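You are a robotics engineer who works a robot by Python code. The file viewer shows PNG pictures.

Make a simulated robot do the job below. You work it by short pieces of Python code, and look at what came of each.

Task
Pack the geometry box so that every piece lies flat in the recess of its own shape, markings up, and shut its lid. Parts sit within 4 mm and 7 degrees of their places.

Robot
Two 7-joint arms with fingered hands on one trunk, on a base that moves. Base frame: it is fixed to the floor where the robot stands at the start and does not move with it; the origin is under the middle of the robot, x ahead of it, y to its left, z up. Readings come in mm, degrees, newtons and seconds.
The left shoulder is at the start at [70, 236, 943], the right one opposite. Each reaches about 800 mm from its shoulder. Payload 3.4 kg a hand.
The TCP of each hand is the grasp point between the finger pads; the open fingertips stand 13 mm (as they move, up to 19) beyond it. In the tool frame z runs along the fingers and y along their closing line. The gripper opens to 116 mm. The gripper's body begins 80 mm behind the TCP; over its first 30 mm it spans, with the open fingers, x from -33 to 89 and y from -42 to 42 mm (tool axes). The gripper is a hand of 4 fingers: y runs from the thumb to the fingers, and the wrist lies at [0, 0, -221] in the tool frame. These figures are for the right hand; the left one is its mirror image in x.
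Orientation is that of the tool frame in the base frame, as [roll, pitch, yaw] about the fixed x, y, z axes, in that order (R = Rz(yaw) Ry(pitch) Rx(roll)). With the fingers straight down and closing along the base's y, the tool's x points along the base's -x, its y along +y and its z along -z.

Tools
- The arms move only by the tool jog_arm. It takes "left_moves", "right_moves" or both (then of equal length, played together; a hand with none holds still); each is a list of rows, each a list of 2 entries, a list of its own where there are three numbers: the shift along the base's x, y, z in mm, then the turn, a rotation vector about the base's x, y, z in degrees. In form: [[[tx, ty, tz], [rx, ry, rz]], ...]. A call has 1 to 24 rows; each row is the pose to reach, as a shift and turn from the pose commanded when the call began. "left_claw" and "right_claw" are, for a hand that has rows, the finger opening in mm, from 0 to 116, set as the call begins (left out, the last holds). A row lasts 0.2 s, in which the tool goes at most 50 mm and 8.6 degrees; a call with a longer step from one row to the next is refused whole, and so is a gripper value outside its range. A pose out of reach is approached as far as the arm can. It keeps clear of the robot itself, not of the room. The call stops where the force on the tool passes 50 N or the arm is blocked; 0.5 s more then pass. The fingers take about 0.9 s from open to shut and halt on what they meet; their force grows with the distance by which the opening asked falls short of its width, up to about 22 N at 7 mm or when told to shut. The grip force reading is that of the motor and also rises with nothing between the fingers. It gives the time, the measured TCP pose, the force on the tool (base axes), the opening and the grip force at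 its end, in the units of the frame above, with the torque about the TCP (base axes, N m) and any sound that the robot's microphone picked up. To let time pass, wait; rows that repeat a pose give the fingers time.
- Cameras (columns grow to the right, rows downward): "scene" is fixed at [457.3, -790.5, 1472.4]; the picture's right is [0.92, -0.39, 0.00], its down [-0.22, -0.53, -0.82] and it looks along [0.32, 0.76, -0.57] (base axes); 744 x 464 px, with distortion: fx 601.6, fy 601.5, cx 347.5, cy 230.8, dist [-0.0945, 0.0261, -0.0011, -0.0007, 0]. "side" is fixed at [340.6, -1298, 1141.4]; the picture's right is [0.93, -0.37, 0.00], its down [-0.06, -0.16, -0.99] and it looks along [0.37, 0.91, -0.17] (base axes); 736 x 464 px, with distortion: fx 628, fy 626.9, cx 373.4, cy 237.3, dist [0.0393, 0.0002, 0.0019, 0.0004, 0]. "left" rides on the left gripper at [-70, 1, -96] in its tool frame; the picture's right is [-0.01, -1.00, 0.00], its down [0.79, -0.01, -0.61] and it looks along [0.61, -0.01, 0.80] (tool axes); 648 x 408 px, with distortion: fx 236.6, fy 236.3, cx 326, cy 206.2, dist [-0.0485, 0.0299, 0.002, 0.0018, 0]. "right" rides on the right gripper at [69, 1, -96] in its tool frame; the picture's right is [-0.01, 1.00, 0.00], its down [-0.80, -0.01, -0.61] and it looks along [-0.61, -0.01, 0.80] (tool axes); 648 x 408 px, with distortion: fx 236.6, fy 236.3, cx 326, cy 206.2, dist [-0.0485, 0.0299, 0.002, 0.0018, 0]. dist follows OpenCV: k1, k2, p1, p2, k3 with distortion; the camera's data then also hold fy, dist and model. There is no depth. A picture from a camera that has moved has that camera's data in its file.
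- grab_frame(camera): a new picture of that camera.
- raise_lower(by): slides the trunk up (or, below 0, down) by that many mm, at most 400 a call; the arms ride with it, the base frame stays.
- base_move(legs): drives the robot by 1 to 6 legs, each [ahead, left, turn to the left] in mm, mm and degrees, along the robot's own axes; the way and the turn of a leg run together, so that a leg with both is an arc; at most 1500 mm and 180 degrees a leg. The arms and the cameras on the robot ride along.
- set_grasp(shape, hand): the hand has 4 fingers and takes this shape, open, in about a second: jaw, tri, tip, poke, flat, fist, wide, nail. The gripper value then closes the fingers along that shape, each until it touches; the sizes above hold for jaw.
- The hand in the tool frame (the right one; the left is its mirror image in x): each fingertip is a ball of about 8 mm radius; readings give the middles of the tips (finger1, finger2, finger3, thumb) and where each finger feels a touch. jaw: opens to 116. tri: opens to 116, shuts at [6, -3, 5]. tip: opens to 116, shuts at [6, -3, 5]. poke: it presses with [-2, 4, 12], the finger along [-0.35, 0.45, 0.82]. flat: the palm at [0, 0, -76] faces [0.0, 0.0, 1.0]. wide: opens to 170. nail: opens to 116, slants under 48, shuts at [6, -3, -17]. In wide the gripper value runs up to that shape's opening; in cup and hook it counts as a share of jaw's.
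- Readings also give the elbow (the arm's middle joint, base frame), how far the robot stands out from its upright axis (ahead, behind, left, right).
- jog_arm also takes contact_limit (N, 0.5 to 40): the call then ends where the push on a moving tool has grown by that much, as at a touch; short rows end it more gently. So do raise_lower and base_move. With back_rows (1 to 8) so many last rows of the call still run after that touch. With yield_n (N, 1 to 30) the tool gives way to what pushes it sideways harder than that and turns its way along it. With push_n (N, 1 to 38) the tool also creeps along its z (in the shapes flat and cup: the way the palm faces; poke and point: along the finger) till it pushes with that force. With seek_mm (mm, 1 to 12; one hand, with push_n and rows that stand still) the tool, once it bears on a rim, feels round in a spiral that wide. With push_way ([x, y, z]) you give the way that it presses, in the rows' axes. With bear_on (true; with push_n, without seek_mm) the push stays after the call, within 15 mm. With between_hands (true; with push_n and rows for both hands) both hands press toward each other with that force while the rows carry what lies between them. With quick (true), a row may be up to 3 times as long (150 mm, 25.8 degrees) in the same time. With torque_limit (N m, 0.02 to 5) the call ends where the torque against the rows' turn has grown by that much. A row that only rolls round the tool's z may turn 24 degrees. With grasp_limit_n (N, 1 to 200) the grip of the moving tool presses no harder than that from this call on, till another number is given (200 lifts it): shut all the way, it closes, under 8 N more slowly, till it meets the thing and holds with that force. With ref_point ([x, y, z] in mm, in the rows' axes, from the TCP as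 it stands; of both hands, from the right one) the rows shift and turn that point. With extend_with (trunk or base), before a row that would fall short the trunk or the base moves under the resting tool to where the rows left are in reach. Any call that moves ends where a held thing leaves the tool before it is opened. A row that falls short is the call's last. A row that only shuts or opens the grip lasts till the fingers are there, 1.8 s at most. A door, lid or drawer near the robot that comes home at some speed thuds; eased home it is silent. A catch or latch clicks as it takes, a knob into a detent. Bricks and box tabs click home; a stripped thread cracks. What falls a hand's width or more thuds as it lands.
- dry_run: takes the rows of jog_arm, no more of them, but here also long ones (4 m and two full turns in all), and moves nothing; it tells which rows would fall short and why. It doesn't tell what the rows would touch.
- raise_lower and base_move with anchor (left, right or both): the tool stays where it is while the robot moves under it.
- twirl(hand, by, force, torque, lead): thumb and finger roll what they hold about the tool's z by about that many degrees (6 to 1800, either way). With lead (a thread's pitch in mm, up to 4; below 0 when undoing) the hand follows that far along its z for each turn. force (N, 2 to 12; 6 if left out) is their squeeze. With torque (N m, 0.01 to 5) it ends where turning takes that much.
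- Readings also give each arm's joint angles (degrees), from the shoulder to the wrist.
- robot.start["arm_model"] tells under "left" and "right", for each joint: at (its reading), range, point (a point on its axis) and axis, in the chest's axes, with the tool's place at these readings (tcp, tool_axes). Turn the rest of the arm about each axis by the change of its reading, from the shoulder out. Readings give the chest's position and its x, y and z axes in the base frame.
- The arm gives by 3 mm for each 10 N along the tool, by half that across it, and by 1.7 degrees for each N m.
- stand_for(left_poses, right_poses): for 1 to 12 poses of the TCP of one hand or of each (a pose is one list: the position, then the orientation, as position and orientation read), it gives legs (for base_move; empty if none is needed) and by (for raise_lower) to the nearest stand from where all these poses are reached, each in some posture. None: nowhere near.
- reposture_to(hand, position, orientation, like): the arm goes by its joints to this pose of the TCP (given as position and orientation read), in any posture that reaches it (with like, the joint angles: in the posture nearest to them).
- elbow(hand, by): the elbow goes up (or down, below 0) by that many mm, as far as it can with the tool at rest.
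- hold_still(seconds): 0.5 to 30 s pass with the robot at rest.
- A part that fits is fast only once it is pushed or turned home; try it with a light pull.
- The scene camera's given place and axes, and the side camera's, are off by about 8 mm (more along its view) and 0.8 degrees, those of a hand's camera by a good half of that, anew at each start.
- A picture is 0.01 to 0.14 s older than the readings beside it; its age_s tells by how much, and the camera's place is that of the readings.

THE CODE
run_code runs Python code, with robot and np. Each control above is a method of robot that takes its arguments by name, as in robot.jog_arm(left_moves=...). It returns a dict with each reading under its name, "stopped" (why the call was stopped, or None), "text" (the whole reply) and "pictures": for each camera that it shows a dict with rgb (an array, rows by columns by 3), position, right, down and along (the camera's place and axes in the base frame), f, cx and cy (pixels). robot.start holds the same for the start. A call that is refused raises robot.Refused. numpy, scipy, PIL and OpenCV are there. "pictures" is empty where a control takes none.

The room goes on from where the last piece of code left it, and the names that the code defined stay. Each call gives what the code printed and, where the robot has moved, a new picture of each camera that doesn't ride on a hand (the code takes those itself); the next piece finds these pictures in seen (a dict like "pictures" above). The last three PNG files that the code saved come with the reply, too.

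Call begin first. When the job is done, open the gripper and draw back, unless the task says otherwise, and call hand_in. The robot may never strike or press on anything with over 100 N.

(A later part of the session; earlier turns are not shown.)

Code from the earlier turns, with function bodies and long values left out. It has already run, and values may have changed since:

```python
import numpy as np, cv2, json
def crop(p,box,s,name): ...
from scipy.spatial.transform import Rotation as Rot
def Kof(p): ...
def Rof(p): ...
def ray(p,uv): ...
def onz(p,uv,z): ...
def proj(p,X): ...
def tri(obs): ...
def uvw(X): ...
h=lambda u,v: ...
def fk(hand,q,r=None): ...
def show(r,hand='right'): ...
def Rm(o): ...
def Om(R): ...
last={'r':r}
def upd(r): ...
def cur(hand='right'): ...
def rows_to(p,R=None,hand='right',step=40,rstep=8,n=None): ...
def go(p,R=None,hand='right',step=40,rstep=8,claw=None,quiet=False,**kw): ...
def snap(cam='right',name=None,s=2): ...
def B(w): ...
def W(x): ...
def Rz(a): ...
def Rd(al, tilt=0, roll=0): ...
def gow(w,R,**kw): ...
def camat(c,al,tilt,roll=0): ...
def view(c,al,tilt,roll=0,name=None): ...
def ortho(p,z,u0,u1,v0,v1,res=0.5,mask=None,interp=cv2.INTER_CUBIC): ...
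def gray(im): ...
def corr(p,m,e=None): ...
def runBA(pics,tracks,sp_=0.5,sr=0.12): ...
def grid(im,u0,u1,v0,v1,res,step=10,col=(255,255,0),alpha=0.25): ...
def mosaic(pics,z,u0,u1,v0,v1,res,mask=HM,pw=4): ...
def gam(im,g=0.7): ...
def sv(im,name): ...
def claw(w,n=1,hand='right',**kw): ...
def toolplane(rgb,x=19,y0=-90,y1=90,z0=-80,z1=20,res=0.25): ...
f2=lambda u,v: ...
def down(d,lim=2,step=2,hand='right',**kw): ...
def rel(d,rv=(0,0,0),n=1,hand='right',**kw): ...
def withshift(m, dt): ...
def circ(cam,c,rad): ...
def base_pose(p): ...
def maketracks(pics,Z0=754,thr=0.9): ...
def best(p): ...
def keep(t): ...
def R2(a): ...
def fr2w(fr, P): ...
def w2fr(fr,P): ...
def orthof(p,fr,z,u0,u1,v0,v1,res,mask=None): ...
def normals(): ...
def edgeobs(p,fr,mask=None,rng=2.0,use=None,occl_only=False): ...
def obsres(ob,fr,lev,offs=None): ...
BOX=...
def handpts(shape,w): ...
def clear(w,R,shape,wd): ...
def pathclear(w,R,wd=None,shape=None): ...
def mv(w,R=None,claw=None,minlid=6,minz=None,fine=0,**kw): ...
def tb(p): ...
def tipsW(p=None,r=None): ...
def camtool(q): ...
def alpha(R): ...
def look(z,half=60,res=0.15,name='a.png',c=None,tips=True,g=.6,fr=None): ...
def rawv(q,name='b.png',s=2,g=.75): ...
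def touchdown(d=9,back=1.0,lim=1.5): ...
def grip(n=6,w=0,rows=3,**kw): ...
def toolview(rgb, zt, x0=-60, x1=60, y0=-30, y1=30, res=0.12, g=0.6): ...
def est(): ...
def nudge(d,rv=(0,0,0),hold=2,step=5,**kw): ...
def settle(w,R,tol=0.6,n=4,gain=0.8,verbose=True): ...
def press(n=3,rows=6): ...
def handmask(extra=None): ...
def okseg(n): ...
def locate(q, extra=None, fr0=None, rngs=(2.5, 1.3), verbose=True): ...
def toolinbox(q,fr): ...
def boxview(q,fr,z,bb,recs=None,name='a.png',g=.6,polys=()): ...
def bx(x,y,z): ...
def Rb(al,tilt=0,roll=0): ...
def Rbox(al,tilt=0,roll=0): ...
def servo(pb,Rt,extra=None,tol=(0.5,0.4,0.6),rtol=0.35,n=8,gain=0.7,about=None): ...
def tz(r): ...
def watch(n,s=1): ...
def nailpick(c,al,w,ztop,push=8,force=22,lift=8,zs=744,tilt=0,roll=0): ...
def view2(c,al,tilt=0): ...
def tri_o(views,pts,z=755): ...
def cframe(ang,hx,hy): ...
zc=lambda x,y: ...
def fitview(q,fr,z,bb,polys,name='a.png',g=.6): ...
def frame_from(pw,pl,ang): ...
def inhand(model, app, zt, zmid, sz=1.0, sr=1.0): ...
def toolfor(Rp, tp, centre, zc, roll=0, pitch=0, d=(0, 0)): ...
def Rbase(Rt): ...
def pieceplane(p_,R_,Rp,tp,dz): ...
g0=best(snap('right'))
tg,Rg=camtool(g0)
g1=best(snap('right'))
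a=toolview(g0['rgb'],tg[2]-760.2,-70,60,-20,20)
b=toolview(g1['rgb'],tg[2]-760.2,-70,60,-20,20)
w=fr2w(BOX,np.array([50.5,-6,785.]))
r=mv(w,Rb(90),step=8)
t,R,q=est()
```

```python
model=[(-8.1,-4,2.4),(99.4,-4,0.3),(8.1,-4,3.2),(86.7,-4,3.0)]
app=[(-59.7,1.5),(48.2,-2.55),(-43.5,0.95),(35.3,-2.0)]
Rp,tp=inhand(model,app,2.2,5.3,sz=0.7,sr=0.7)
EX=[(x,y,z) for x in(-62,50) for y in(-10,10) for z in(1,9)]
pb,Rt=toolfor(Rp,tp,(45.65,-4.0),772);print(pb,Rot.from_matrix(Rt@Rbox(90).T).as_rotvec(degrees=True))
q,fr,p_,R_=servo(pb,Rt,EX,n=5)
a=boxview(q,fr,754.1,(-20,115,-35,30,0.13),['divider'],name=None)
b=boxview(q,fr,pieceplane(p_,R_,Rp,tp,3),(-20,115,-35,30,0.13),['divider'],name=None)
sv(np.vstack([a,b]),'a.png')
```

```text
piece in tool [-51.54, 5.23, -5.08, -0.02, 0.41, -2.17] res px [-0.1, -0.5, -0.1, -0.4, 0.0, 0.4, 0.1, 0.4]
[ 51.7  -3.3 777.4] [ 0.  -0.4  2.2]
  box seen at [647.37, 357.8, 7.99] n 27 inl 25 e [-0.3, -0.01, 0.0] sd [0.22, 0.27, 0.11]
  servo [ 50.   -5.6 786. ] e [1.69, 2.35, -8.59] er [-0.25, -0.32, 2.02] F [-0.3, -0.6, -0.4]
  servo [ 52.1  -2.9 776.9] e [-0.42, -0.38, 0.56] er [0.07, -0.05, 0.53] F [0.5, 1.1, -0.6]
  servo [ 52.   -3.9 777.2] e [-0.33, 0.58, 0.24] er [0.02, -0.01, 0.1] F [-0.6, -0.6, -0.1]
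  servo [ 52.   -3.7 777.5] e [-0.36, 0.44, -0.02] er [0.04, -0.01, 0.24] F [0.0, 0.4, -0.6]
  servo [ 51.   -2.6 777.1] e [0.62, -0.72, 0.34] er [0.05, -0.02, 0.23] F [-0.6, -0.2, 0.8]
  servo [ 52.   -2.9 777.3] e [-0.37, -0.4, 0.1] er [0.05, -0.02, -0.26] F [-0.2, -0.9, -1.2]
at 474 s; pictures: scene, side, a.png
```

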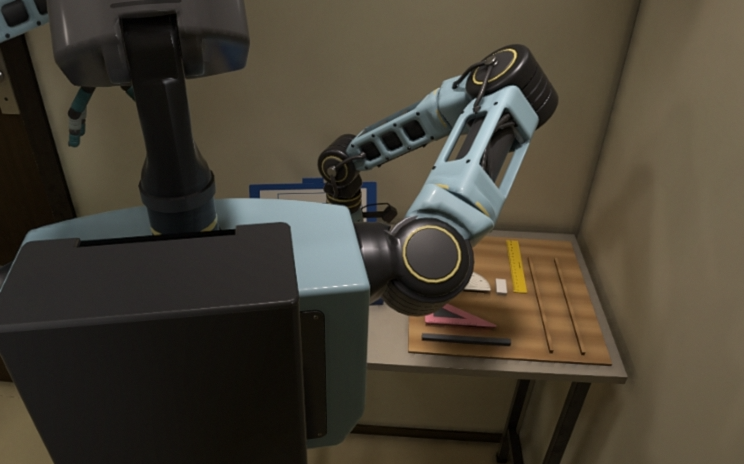

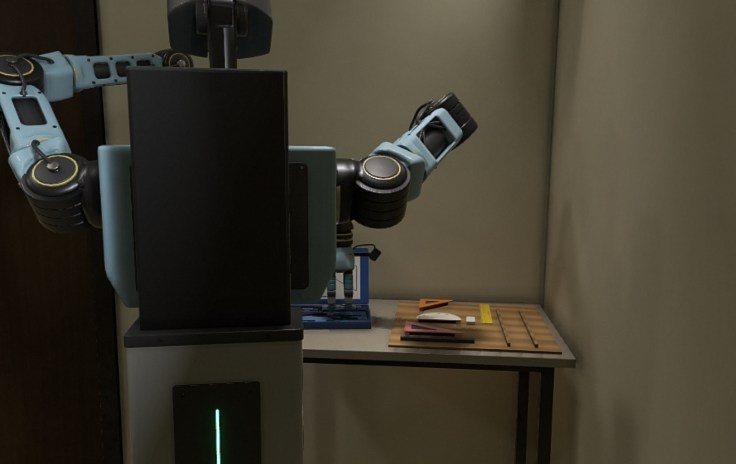

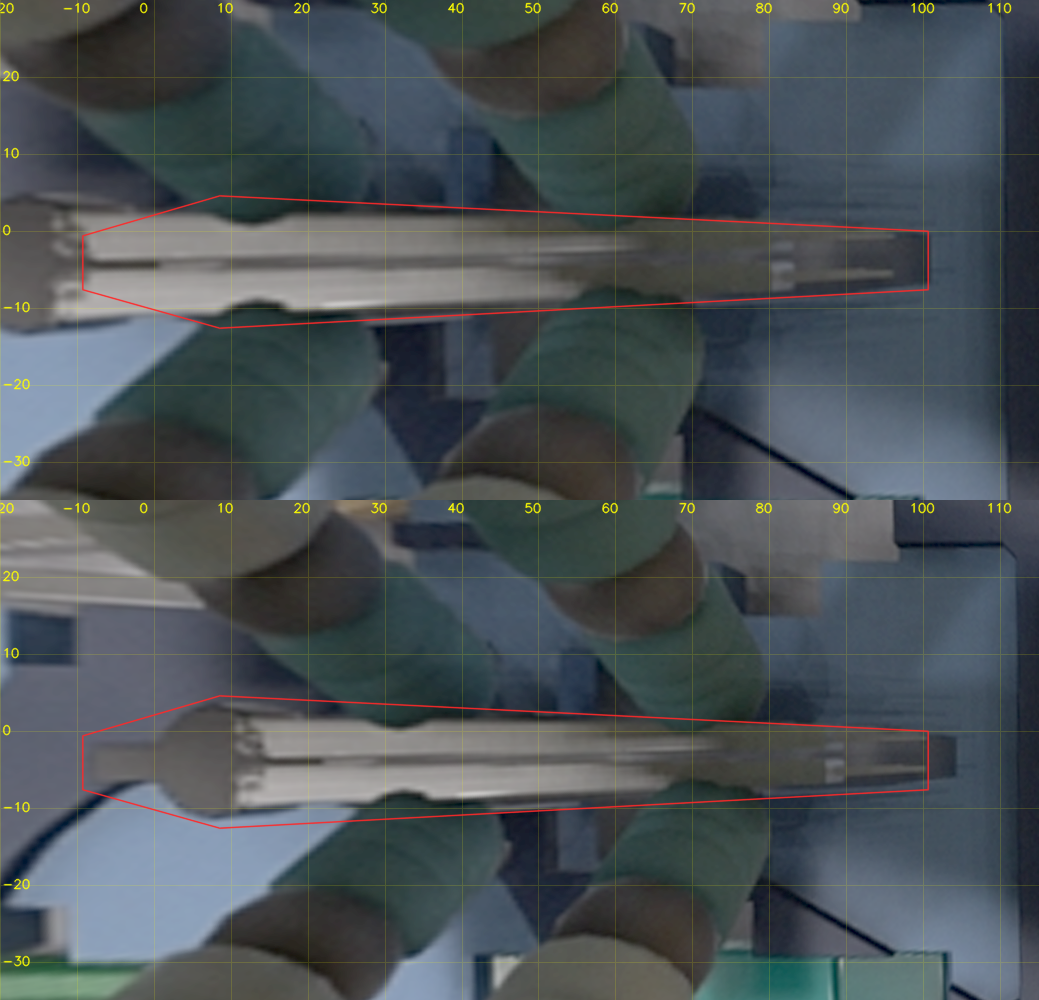

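```python
pb,Rt=toolfor(Rp,tp,(45.65,-4.0),767.3,d=(0,-0.3));print(pb)
q,fr,p_,R_=servo(pb,Rt,EX,n=5)
a=toolview(q['rgb'],2.2,-70,60,-15,15)
r=grip(2.5,0,4)
t,R,q=est();b=toolview(q['rgb'],2.2,-70,60,-15,15)
r=grip(1.3,0,4)
t,R,q=est();c=toolview(q['rgb'],2.2,-70,60,-15,15)
sv(np.vstack([a,b,c]),'a.png')
```

```text
[ 51.7  -3.6 772.7]
  box seen at [647.7, 357.92, 7.95] n 23 inl 22 e [0.26, 0.01, 0.02] sd [0.21, 0.26, 0.11]
  servo [ 52.   -2.9 777.4] e [-0.37, -0.67, -4.62] er [0.04, -0.02, -0.26] F [-0.2, -0.9, -1.2]
  servo [ 52.1  -3.9 772.7] e [-0.47, 0.29, 0.06] er [0.08, 0.03, -0.38] F [-0.3, 0.0, -1.0]
  servo [ 51.1  -3.9 773.1] e [0.57, 0.31, -0.36] er [0.22, 0.02, 0.23] F [0.0, 0.3, 0.3]
  servo [ 52.2  -4.  773.4] e [-0.53, 0.4, -0.62] er [-0.26, -0.03, 0.19] F [-0.1, -0.7, -0.4]
  servo [ 52.2  -4.  772.7] e [-0.53, 0.39, 0.02] er [-0.25, -0.01, 0.15] F [-0.9, 1.0, -1.0]
  servo [ 51.   -4.1 772.1] e [0.62, 0.54, 0.67] er [0.32, 0.05, -0.37] F [0.0, -0.1, -0.8]
grip None w 5.5 g 2.7 F [-0.4, -0.8, -0.9] [699.1 360.9 772.1] 
 tips [[19.7, 12.2, 4.1], [-18.9, 12.5, 4.9], [-18.5, -10.5, 4.7], [19.5, -9.0, 5.7]] 
 touch [[19.4, 5.4, 4.4], [-19.2, 5.1, 4.9], [-19.4, -5.3, 4.7], [17.5, -3.1, 3.7]]
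grip None w 4.9 g 1.2 F [-0.5, 0.9, -0.5] [699.1 360.9 772.1] 
 tips [[19.7, 12.2, 4.1], [-19.2, 11.5, 3.5], [-18.5, -10.5, 4.7], [19.0, -9.4, 5.0]] 
 touch [[19.2, 6.0, 4.7], [-19.2, 6.3, 4.7], [-19.0, -4.1, 4.9], [17.9, -3.0, 4.4]]
at 479 s; pictures: scene, side, a.png
```

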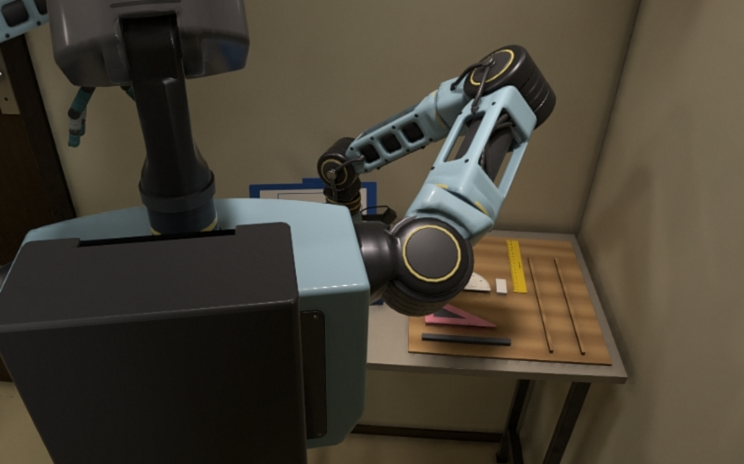

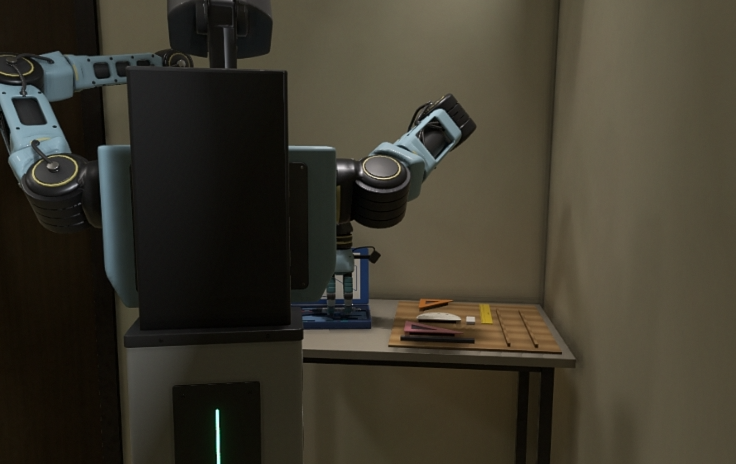

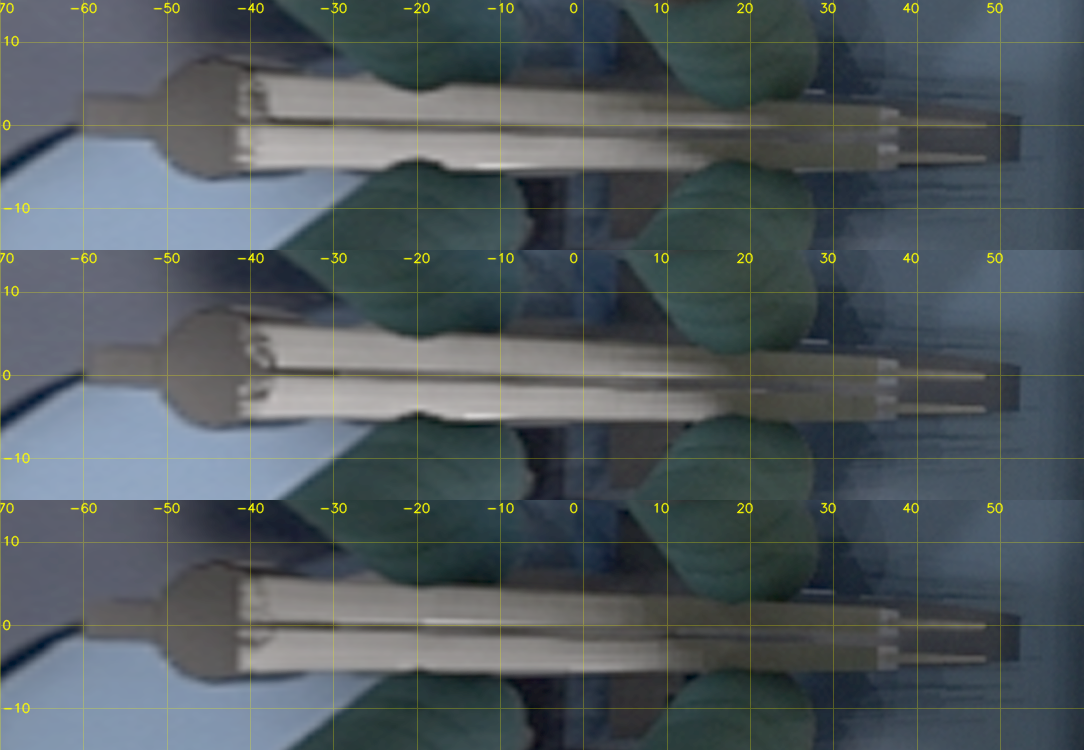

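```python
app=[(-59.9,0.75),(48.3,-2.0),(-43.6,0.5),(35.3,-1.55)]
Rp,tp=inhand(model,app,2.2,5.3,sz=0.7,sr=0.7)
pb,Rt=toolfor(Rp,tp,(45.65,-4.0),767.1,d=(0,0.0));print(pb)
q,fr,p_,R_=servo(pb,Rt,EX,tol=(0.55,0.3,0.7),rtol=0.25,n=8,gain=0.6)
a=boxview(q,fr,754.1,(-20,115,-25,20,0.13),['divider'],name=None)
b=boxview(q,fr,pieceplane(p_,R_,Rp,tp,2),(-20,115,-25,20,0.13),['divider'],name=None)
sv(np.vstack([a,b]),'a.png')
```

```text
piece in tool [-51.55, 4.63, -4.94, -0.03, 0.44, -1.48] res px [-0.1, -0.5, -0.1, -0.2, 0.1, 0.4, 0.2, 0.3]
[ 51.6  -3.3 772.4]
  box seen at [647.88, 358.47, 7.89] n 20 inl 18 e [1.04, 0.01, 0.02] sd [0.21, 0.28, 0.12]
  servo [ 51.2  -4.2 772.2] e [0.44, 0.9, 0.27] er [0.33, 0.01, -1.04] F [-0.5, 0.9, -0.5]
  servo [ 51.3  -3.4 772.7] e [0.29, 0.09, -0.29] er [0.06, -0.04, -0.28] F [0.3, 1.0, -0.5]
  servo [ 51.3  -3.4 772.8] e [0.31, 0.15, -0.4] er [0.08, -0.04, -0.16] F [-0.4, -0.8, -1.2]
at 481 s; pictures: scene, side, a.png
```

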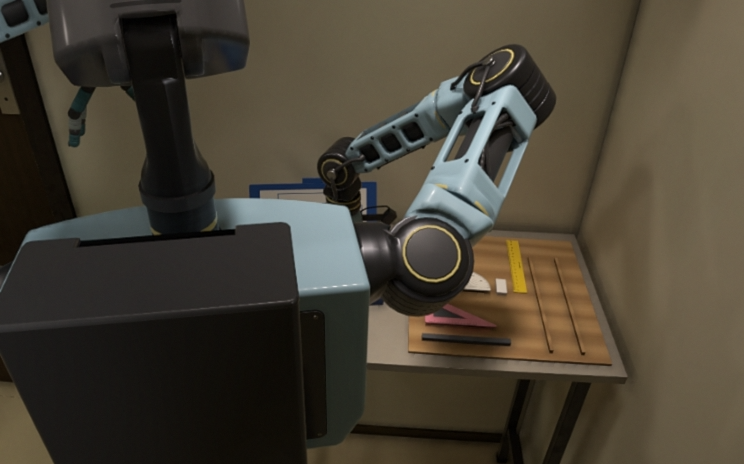

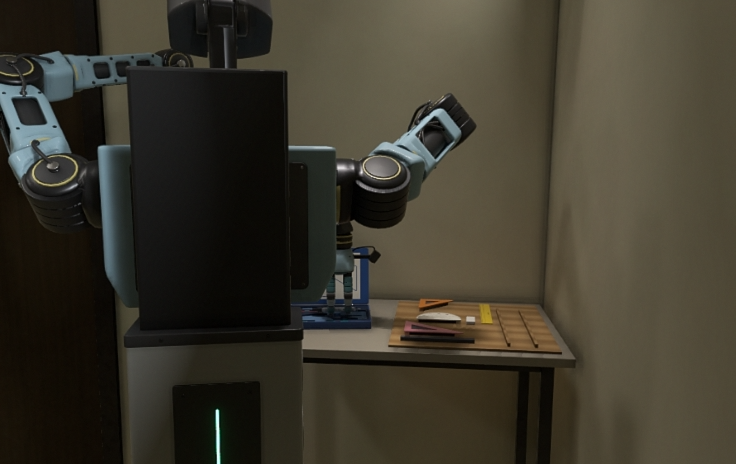

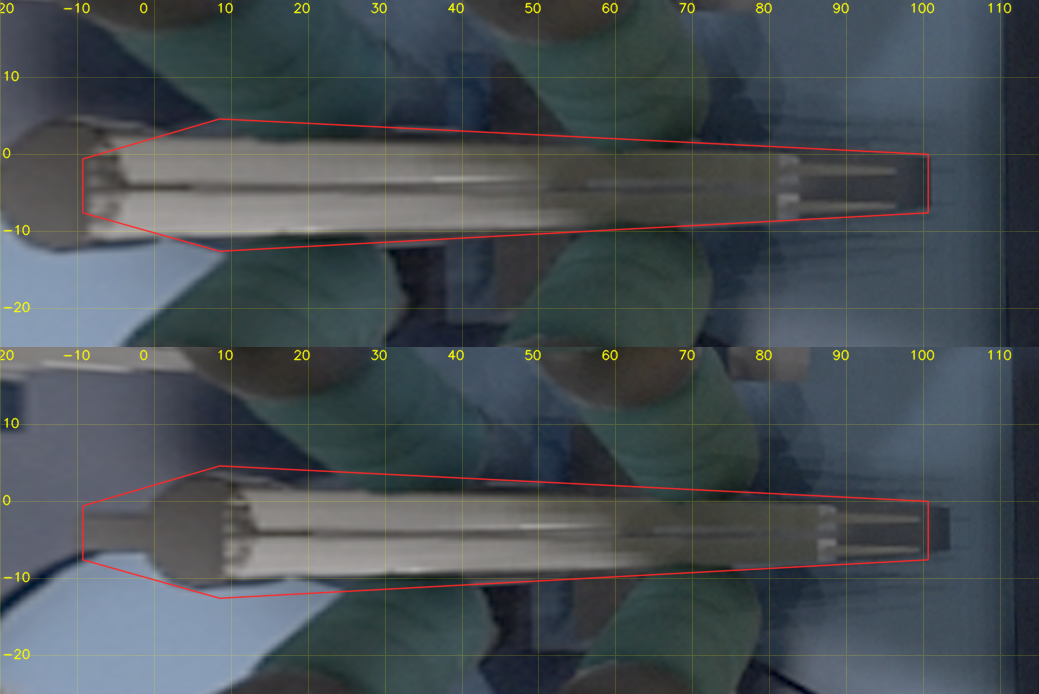

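```python
q,fr,p_,R_=servo(pb+[0.15,0,0],Rt,EX,tol=(0.3,0.3,0.7),rtol=0.25,n=6,gain=0.6)
e=pb-p_;print(e)
if abs(e[0]+0.1)<0.45 and abs(e[1])<0.35:
    r=claw(15,3)
    print(r['text'][-300:])
    t,R,q=est();q,fr=locate(q)
    a=boxview(q,fr,752,(-20,115,-25,20,0.13),['divider'],name='a.png');rawv(q)
```

```text
box seen at [648.53, 357.64, 7.94] n 21 inl 20 e [-0.11, 0.01, 0.01] sd [0.2, 0.27, 0.12]
  servo [ 51.3  -3.4 772.8] e [0.46, 0.14, -0.39] er [0.08, -0.04, -0.16] F [-0.4, -0.8, -1.2]
  servo [ 51.3  -3.4 772.8] e [0.46, 0.14, -0.39] er [0.08, -0.04, -0.17] F [-0.3, 0.3, 0.5]
  servo [ 52.3  -2.6 772.5] e [-0.56, -0.68, -0.04] er [-0.24, -0.07, 0.26] F [-0.4, 0.3, 0.1]
  servo [ 52.2  -2.6 772.5] e [-0.42, -0.66, -0.08] er [-0.16, -0.08, 0.2] F [-0.1, 0.0, 0.3]
  servo [ 51.1  -3.6 773. ] e [0.67, 0.33, -0.58] er [-0.17, -0.08, 0.27] F [-0.7, 0.5, 0.5]
  servo [ 51.8  -3.9 772.4] e [-0.02, 0.57, 0.08] er [-0.24, 0.45, -0.29] F [0.1, -0.3, -0.2]
  servo [ 50.9  -3.  773.1] e [0.84, -0.34, -0.67] er [0.45, -0.15, -0.21] F [-0.7, 0.6, 0.4]
[ 0.7 -0.3 -0.7]
at 485 s; pictures: scene, side
```

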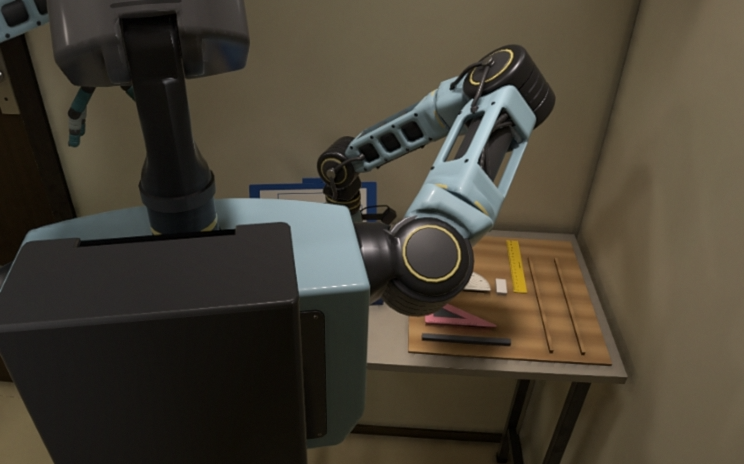

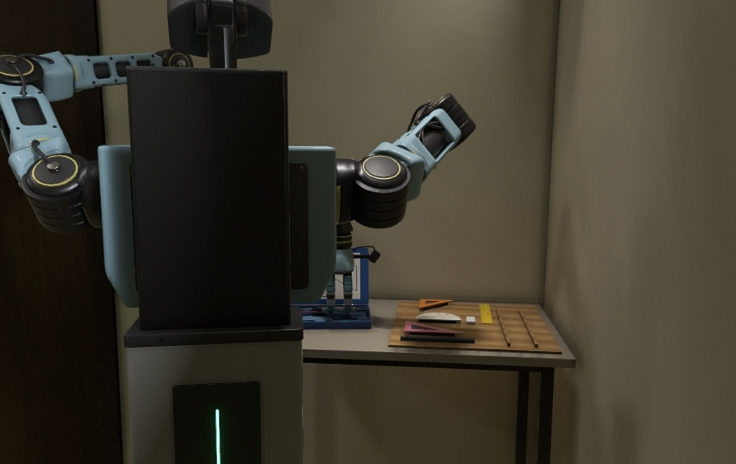

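```python
def aim(Rp,tp,centre,zc,pts,EX,tolx=0.45,toly=0.45,n=14,roll=0,pitch=0,d=(0,0),tolz=1.0,gain=0.5):
    pb,Rt=toolfor(Rp,tp,centre,zc,roll,pitch,d);P=np.c_[np.array(pts,float),np.zeros(len(pts))];want=pb+(P@Rp.T+tp)@Rt.T
    for k in range(n+1):
        t,R,q=est();q,fr=locate(q,EX,verbose=(k==0));p_,R_=toolinbox(q,fr)
        E=want-(p_+(P@Rp.T+tp)@R_.T);e=pb-p_;er=Rot.from_matrix(Rt@R_.T).as_rotvec(degrees=True)
        ok=np.abs(E[:,0]).max()<tolx and np.abs(E[:,1]).max()<toly and abs(e[2])<tolz and np.abs(er[:2]).max()<0.8
        print('  aim',E.round(2).tolist(),'Fz',last['r']['right_ft_force'][2],ok)
        if ok or k==n: break
        g=1.0 if np.linalg.norm(e)>3 else gain
        r=nudge(Rz(fr[2])@e*g,Rz(fr[2])@er*g)
        if r['stopped']: print(r['stopped']);break
    return ok,q,fr,p_,R_
ok,q,fr,p_,R_=aim(Rp,tp,(45.65,-4.0),767.2,[(8,-4),(90,-4)],EX,tolx=0.4,toly=0.35,d=(0.1,0))
c=boxview(q,fr,pieceplane(p_,R_,Rp,tp,2),(-20,115,-25,20,0.13),['divider'],name=None)
if ok:
    r=claw(15,3)
    print(r['text'][-200:])
    t,R,q=est();q,fr=locate(q)
    a=boxview(q,fr,752,(-20,115,-25,20,0.13),['divider'],name=None);sv(np.vstack([c,a]),'a.png');rawv(q)
```

```text
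box seen at [647.26, 357.59, 7.99] n 22 inl 21 e [-0.47, 0.0, 0.0] sd [0.2, 0.28, 0.13]
  aim [[0.8, -0.14, -0.67], [0.8, -0.44, -0.45]] Fz 0.4 False
  aim [[0.66, -0.48, 0.4], [0.66, -0.06, 0.52]] Fz 0.0 False
  aim [[-1.19, -0.89, 0.07], [-1.19, -0.59, 0.12]] Fz -0.4 False
  aim [[-1.16, -0.4, 0.28], [-1.16, -0.85, 0.36]] Fz -1.1 False
  aim [[0.0, 0.54, 0.16], [0.0, 0.1, 0.26]] Fz -0.3 False
  aim [[-0.03, 0.3, 0.77], [-0.03, 0.57, 0.83]] Fz -0.6 False
  aim [[-0.01, 0.29, 0.74], [-0.01, 0.52, 0.8]] Fz -0.2 False
  aim [[-0.04, 0.38, 0.4], [-0.04, 0.62, 0.47]] Fz -0.3 False
  aim [[-0.1, 0.66, -0.71], [-0.1, 0.29, -1.22]] Fz -0.5 False
  aim [[-0.15, 0.57, -0.1], [-0.15, 0.36, -0.51]] Fz 0.8 False
  aim [[-0.21, -0.41, -0.1], [-0.21, -0.08, 0.05]] Fz 0.0 False
  aim [[-0.17, -0.28, 0.27], [-0.16, -0.07, 0.38]] Fz 0.3 True
eading: [486.4, -373.5, 75.9]
stands out: [541.0, 263.0, 436.0, 469.0]
chest position: [486.5, -369.4, 1060.2]
chest axes: [[0.2459, 0.9693, -0.0027], [-0.9693, 0.2459, 0.0002], [0.0009, 0.0026, 1.0]]
  box seen at [647.81, 357.7, 7.95] n 20 inl 18 e [-0.42, -0.0, 0.0] sd [0.16, 0.23, 0.09]
at 495 s; pictures: scene, side, a.png, b.png
```

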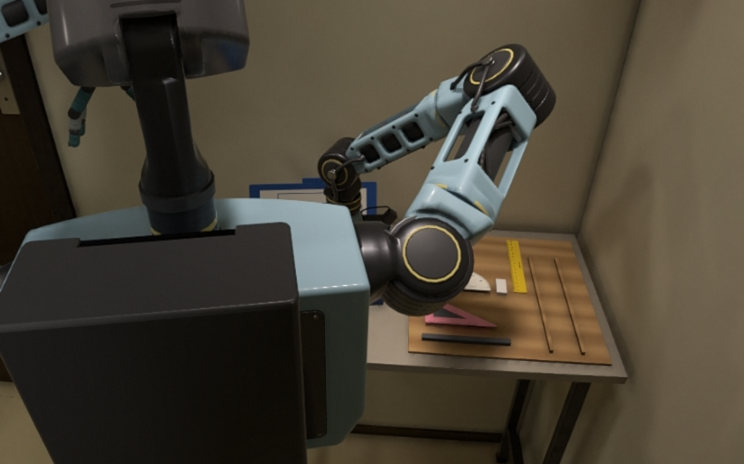

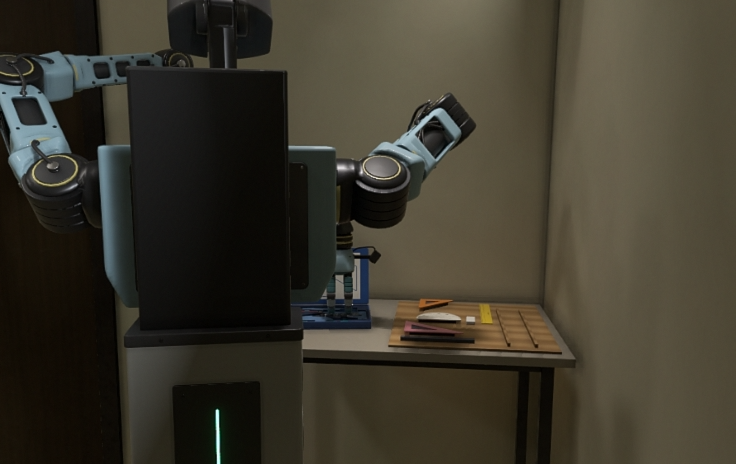

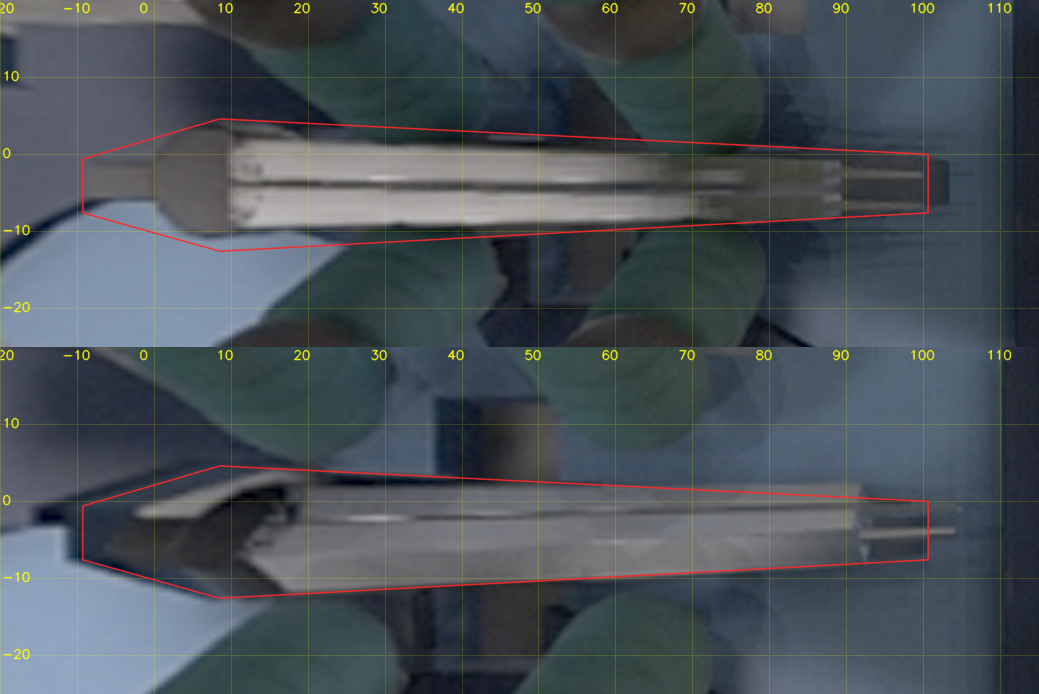

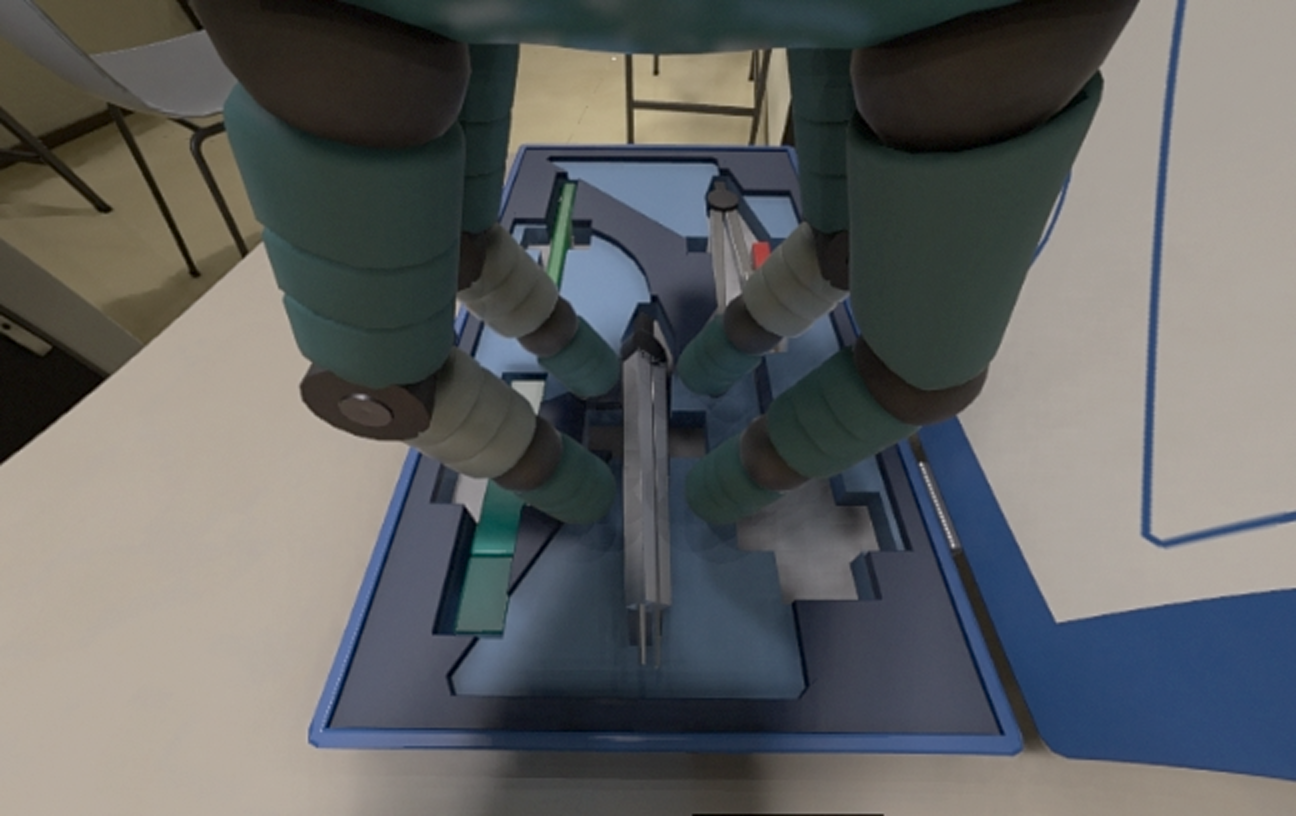

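```python
qA=q;frA=fr
r=rel((0,0,18),n=2)
r=claw(50,3)
w=fr2w(BOX,np.array([30,-4,790.]))
r=mv(w,Rb(90),step=10)
t,R,q=est();qB,frB=locate(q)
w=fr2w(BOX,np.array([48,-12,788.]))
r=mv(w+[0,0,5],Rb(0),step=10,rstep=7)
t,R,q=est();qC,frC=locate(q)
a=boxview(qB,frB,754,(-20,115,-25,20,0.13),['divider'],name=None);b=boxview(qC,frC,754,(-20,115,-25,20,0.13),['divider'],name=None);sv(np.vstack([a,b]),'a.png');rawv(qB,'b.png');rawv(qC,'c.png')
```

```text
rel: None [697.5 361.7 788.7] F [-0.2, 0.5, 0.0] w 13.3 g 0.1 
at [679.1 358.7 790. ] err [1.  0.7 0. ] rot [ 0.  -0.1  0.3] clr [ 34. 127. 776.] elb u 917 q7 63 F [-1.5, -0.4, 0.9] w 49.7
  box seen at [648.15, 357.43, 8.13] n 48 inl 45 e [0.42, -0.05, 0.06] sd [0.22, 0.27, 0.06]
at [695.1 351.7 793.8] err [-2.  -1.   0.8] rot [-0.2  0.4  0.1] clr [ 33. 130. 777.] elb u 930 q7 152 F [0.0, -0.1, -0.2] w 49.7
  box seen at [647.32, 357.66, 8.19] n 75 inl 68 e [0.38, 0.1, 0.0] sd [0.2, 0.24, 0.06]
at 501 s; pictures: scene, side, a.png, b.png, c.png
```

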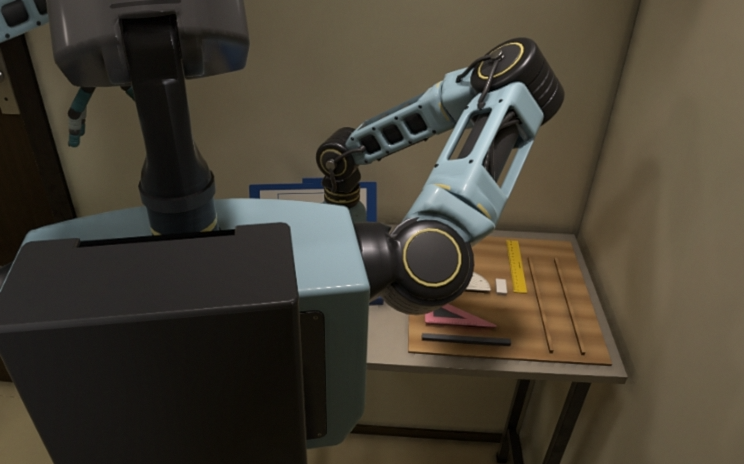

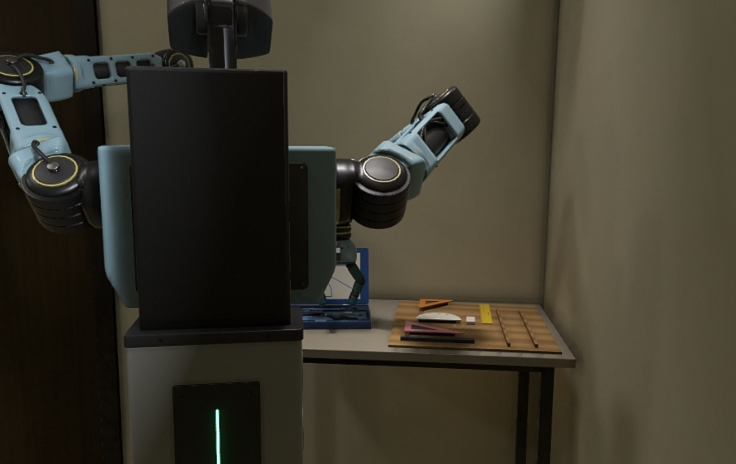

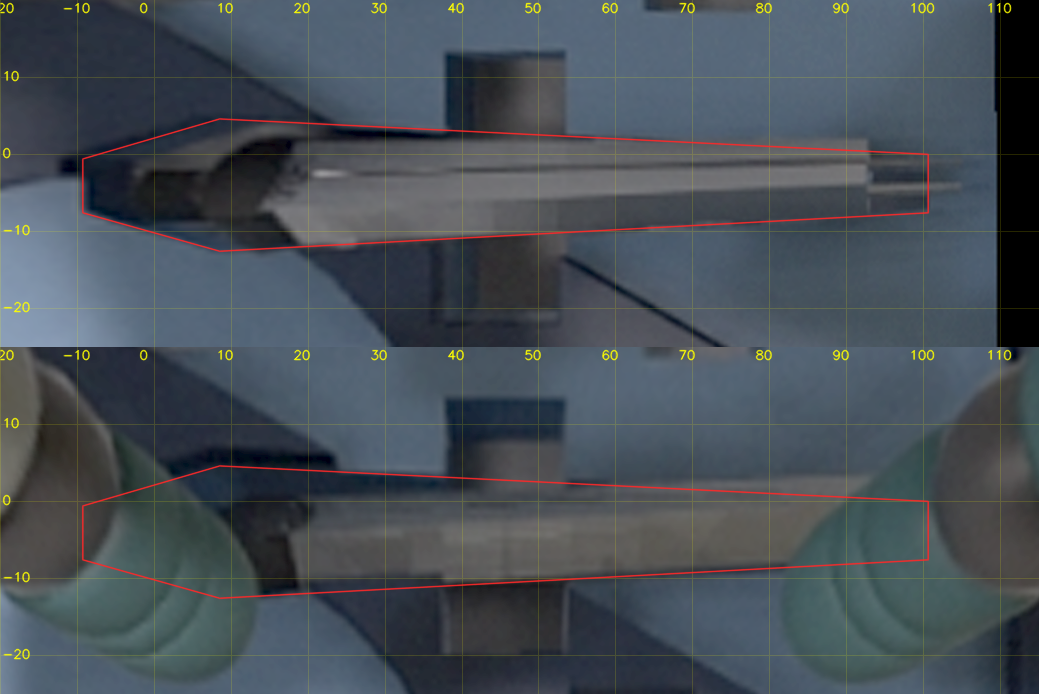

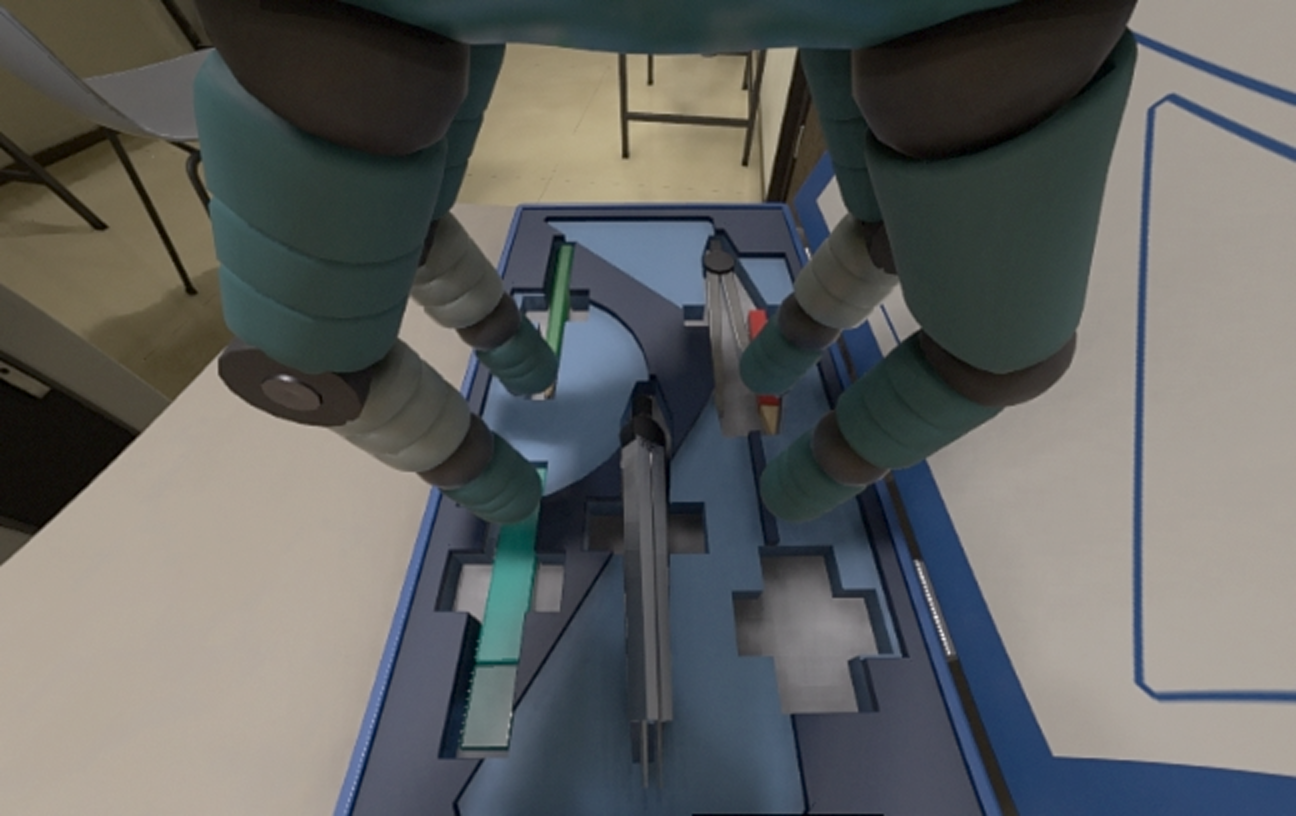

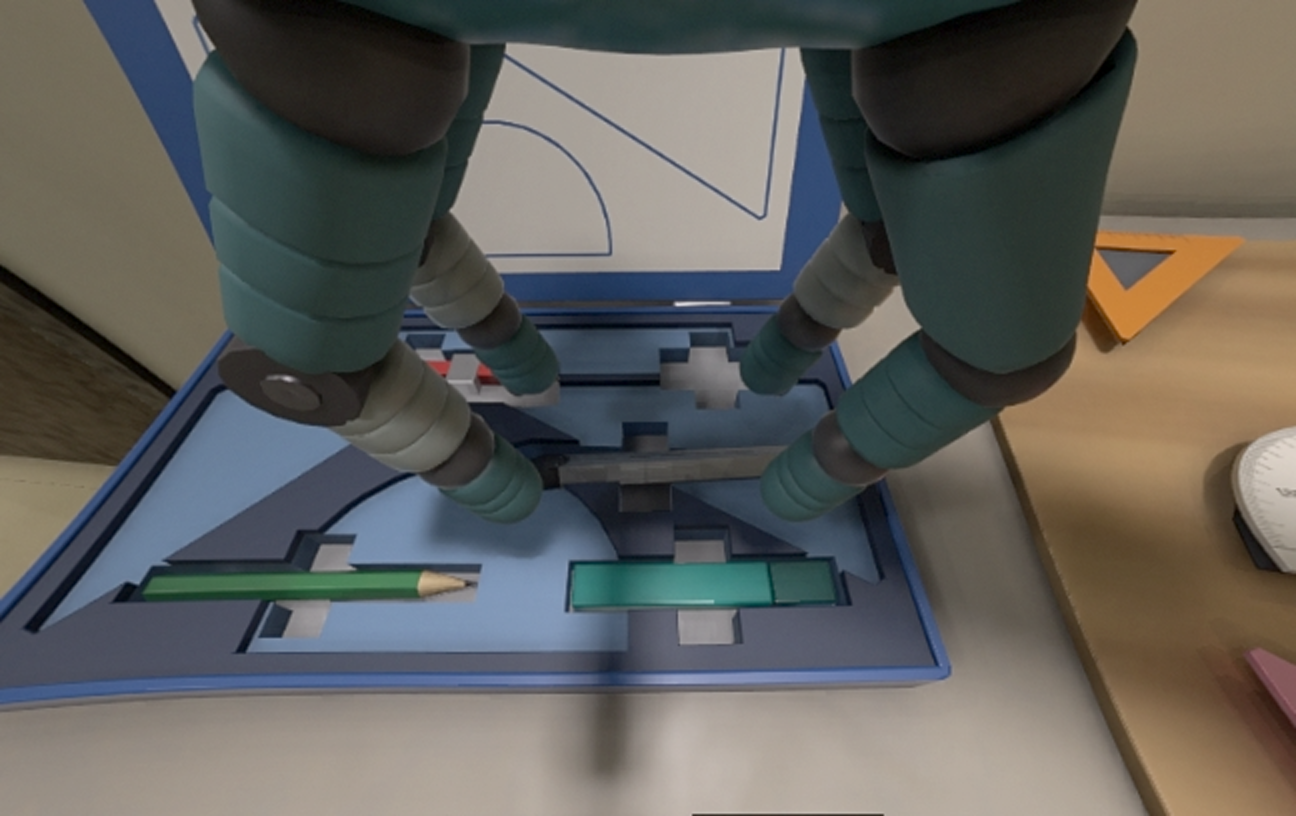

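```python
DV=[(qA,frA),(qB,frB)]
for (x,y,z,al) in [(92,8,782,0),(8,8,782,0)]:
    r=mv(fr2w(BOX,np.array([x,y,z*1.])),Rb(al),step=12);upd(robot.hold_still(seconds=.5))
    t,R,q=est();DV.append(locate(q))
def crop(q,fr,c,half=28,s=9,g=.6):
    px=proj(q,B(fr2w(fr,np.array(c,float)))[None])[0];x0,y0=int(px[0])-half*2,int(px[1])-half
    im=cv2.resize(gam(q['rgb'][max(y0,0):y0+2*half,max(x0,0):x0+4*half][::-1,::-1],g),None,fx=s,fy=s,interpolation=cv2.INTER_CUBIC);return im
a=crop(*DV[2],(92,-4,755));b=crop(*DV[3],(10,-4,753));sv(np.vstack([a,b]),'a.png')
a=crop(*DV[0],(95,-4,755));b=crop(*DV[0],(10,-4,753));sv(np.vstack([a,b]),'b.png')
```

```text
at [741.  379.  780.8] err [ 3.3  0.4 -1.2] rot [ 0.  -0.2 -0.4] clr [ 37. 109. 769.] elb u 956 q7 145 F [-0.3, 0.3, -0.6] w 49.7
  box seen at [648.99, 357.7, 8.12] n 64 inl 62 e [0.25, 0.04, 0.04] sd [0.15, 0.18, 0.04]
at [655.5 366.2 783.8] err [ 0.9 -0.5  1.8] rot [-0.1 -0.3 -0.3] clr [ 37. 109. 768.] elb u 894 q7 155 F [0.4, 1.2, 0.5] w 49.7
  box seen at [646.82, 357.56, 8.18] n 87 inl 81 e [0.35, 0.01, 0.02] sd [0.21, 0.15, 0.05]
at 506 s; pictures: scene, side, a.png, b.png
```

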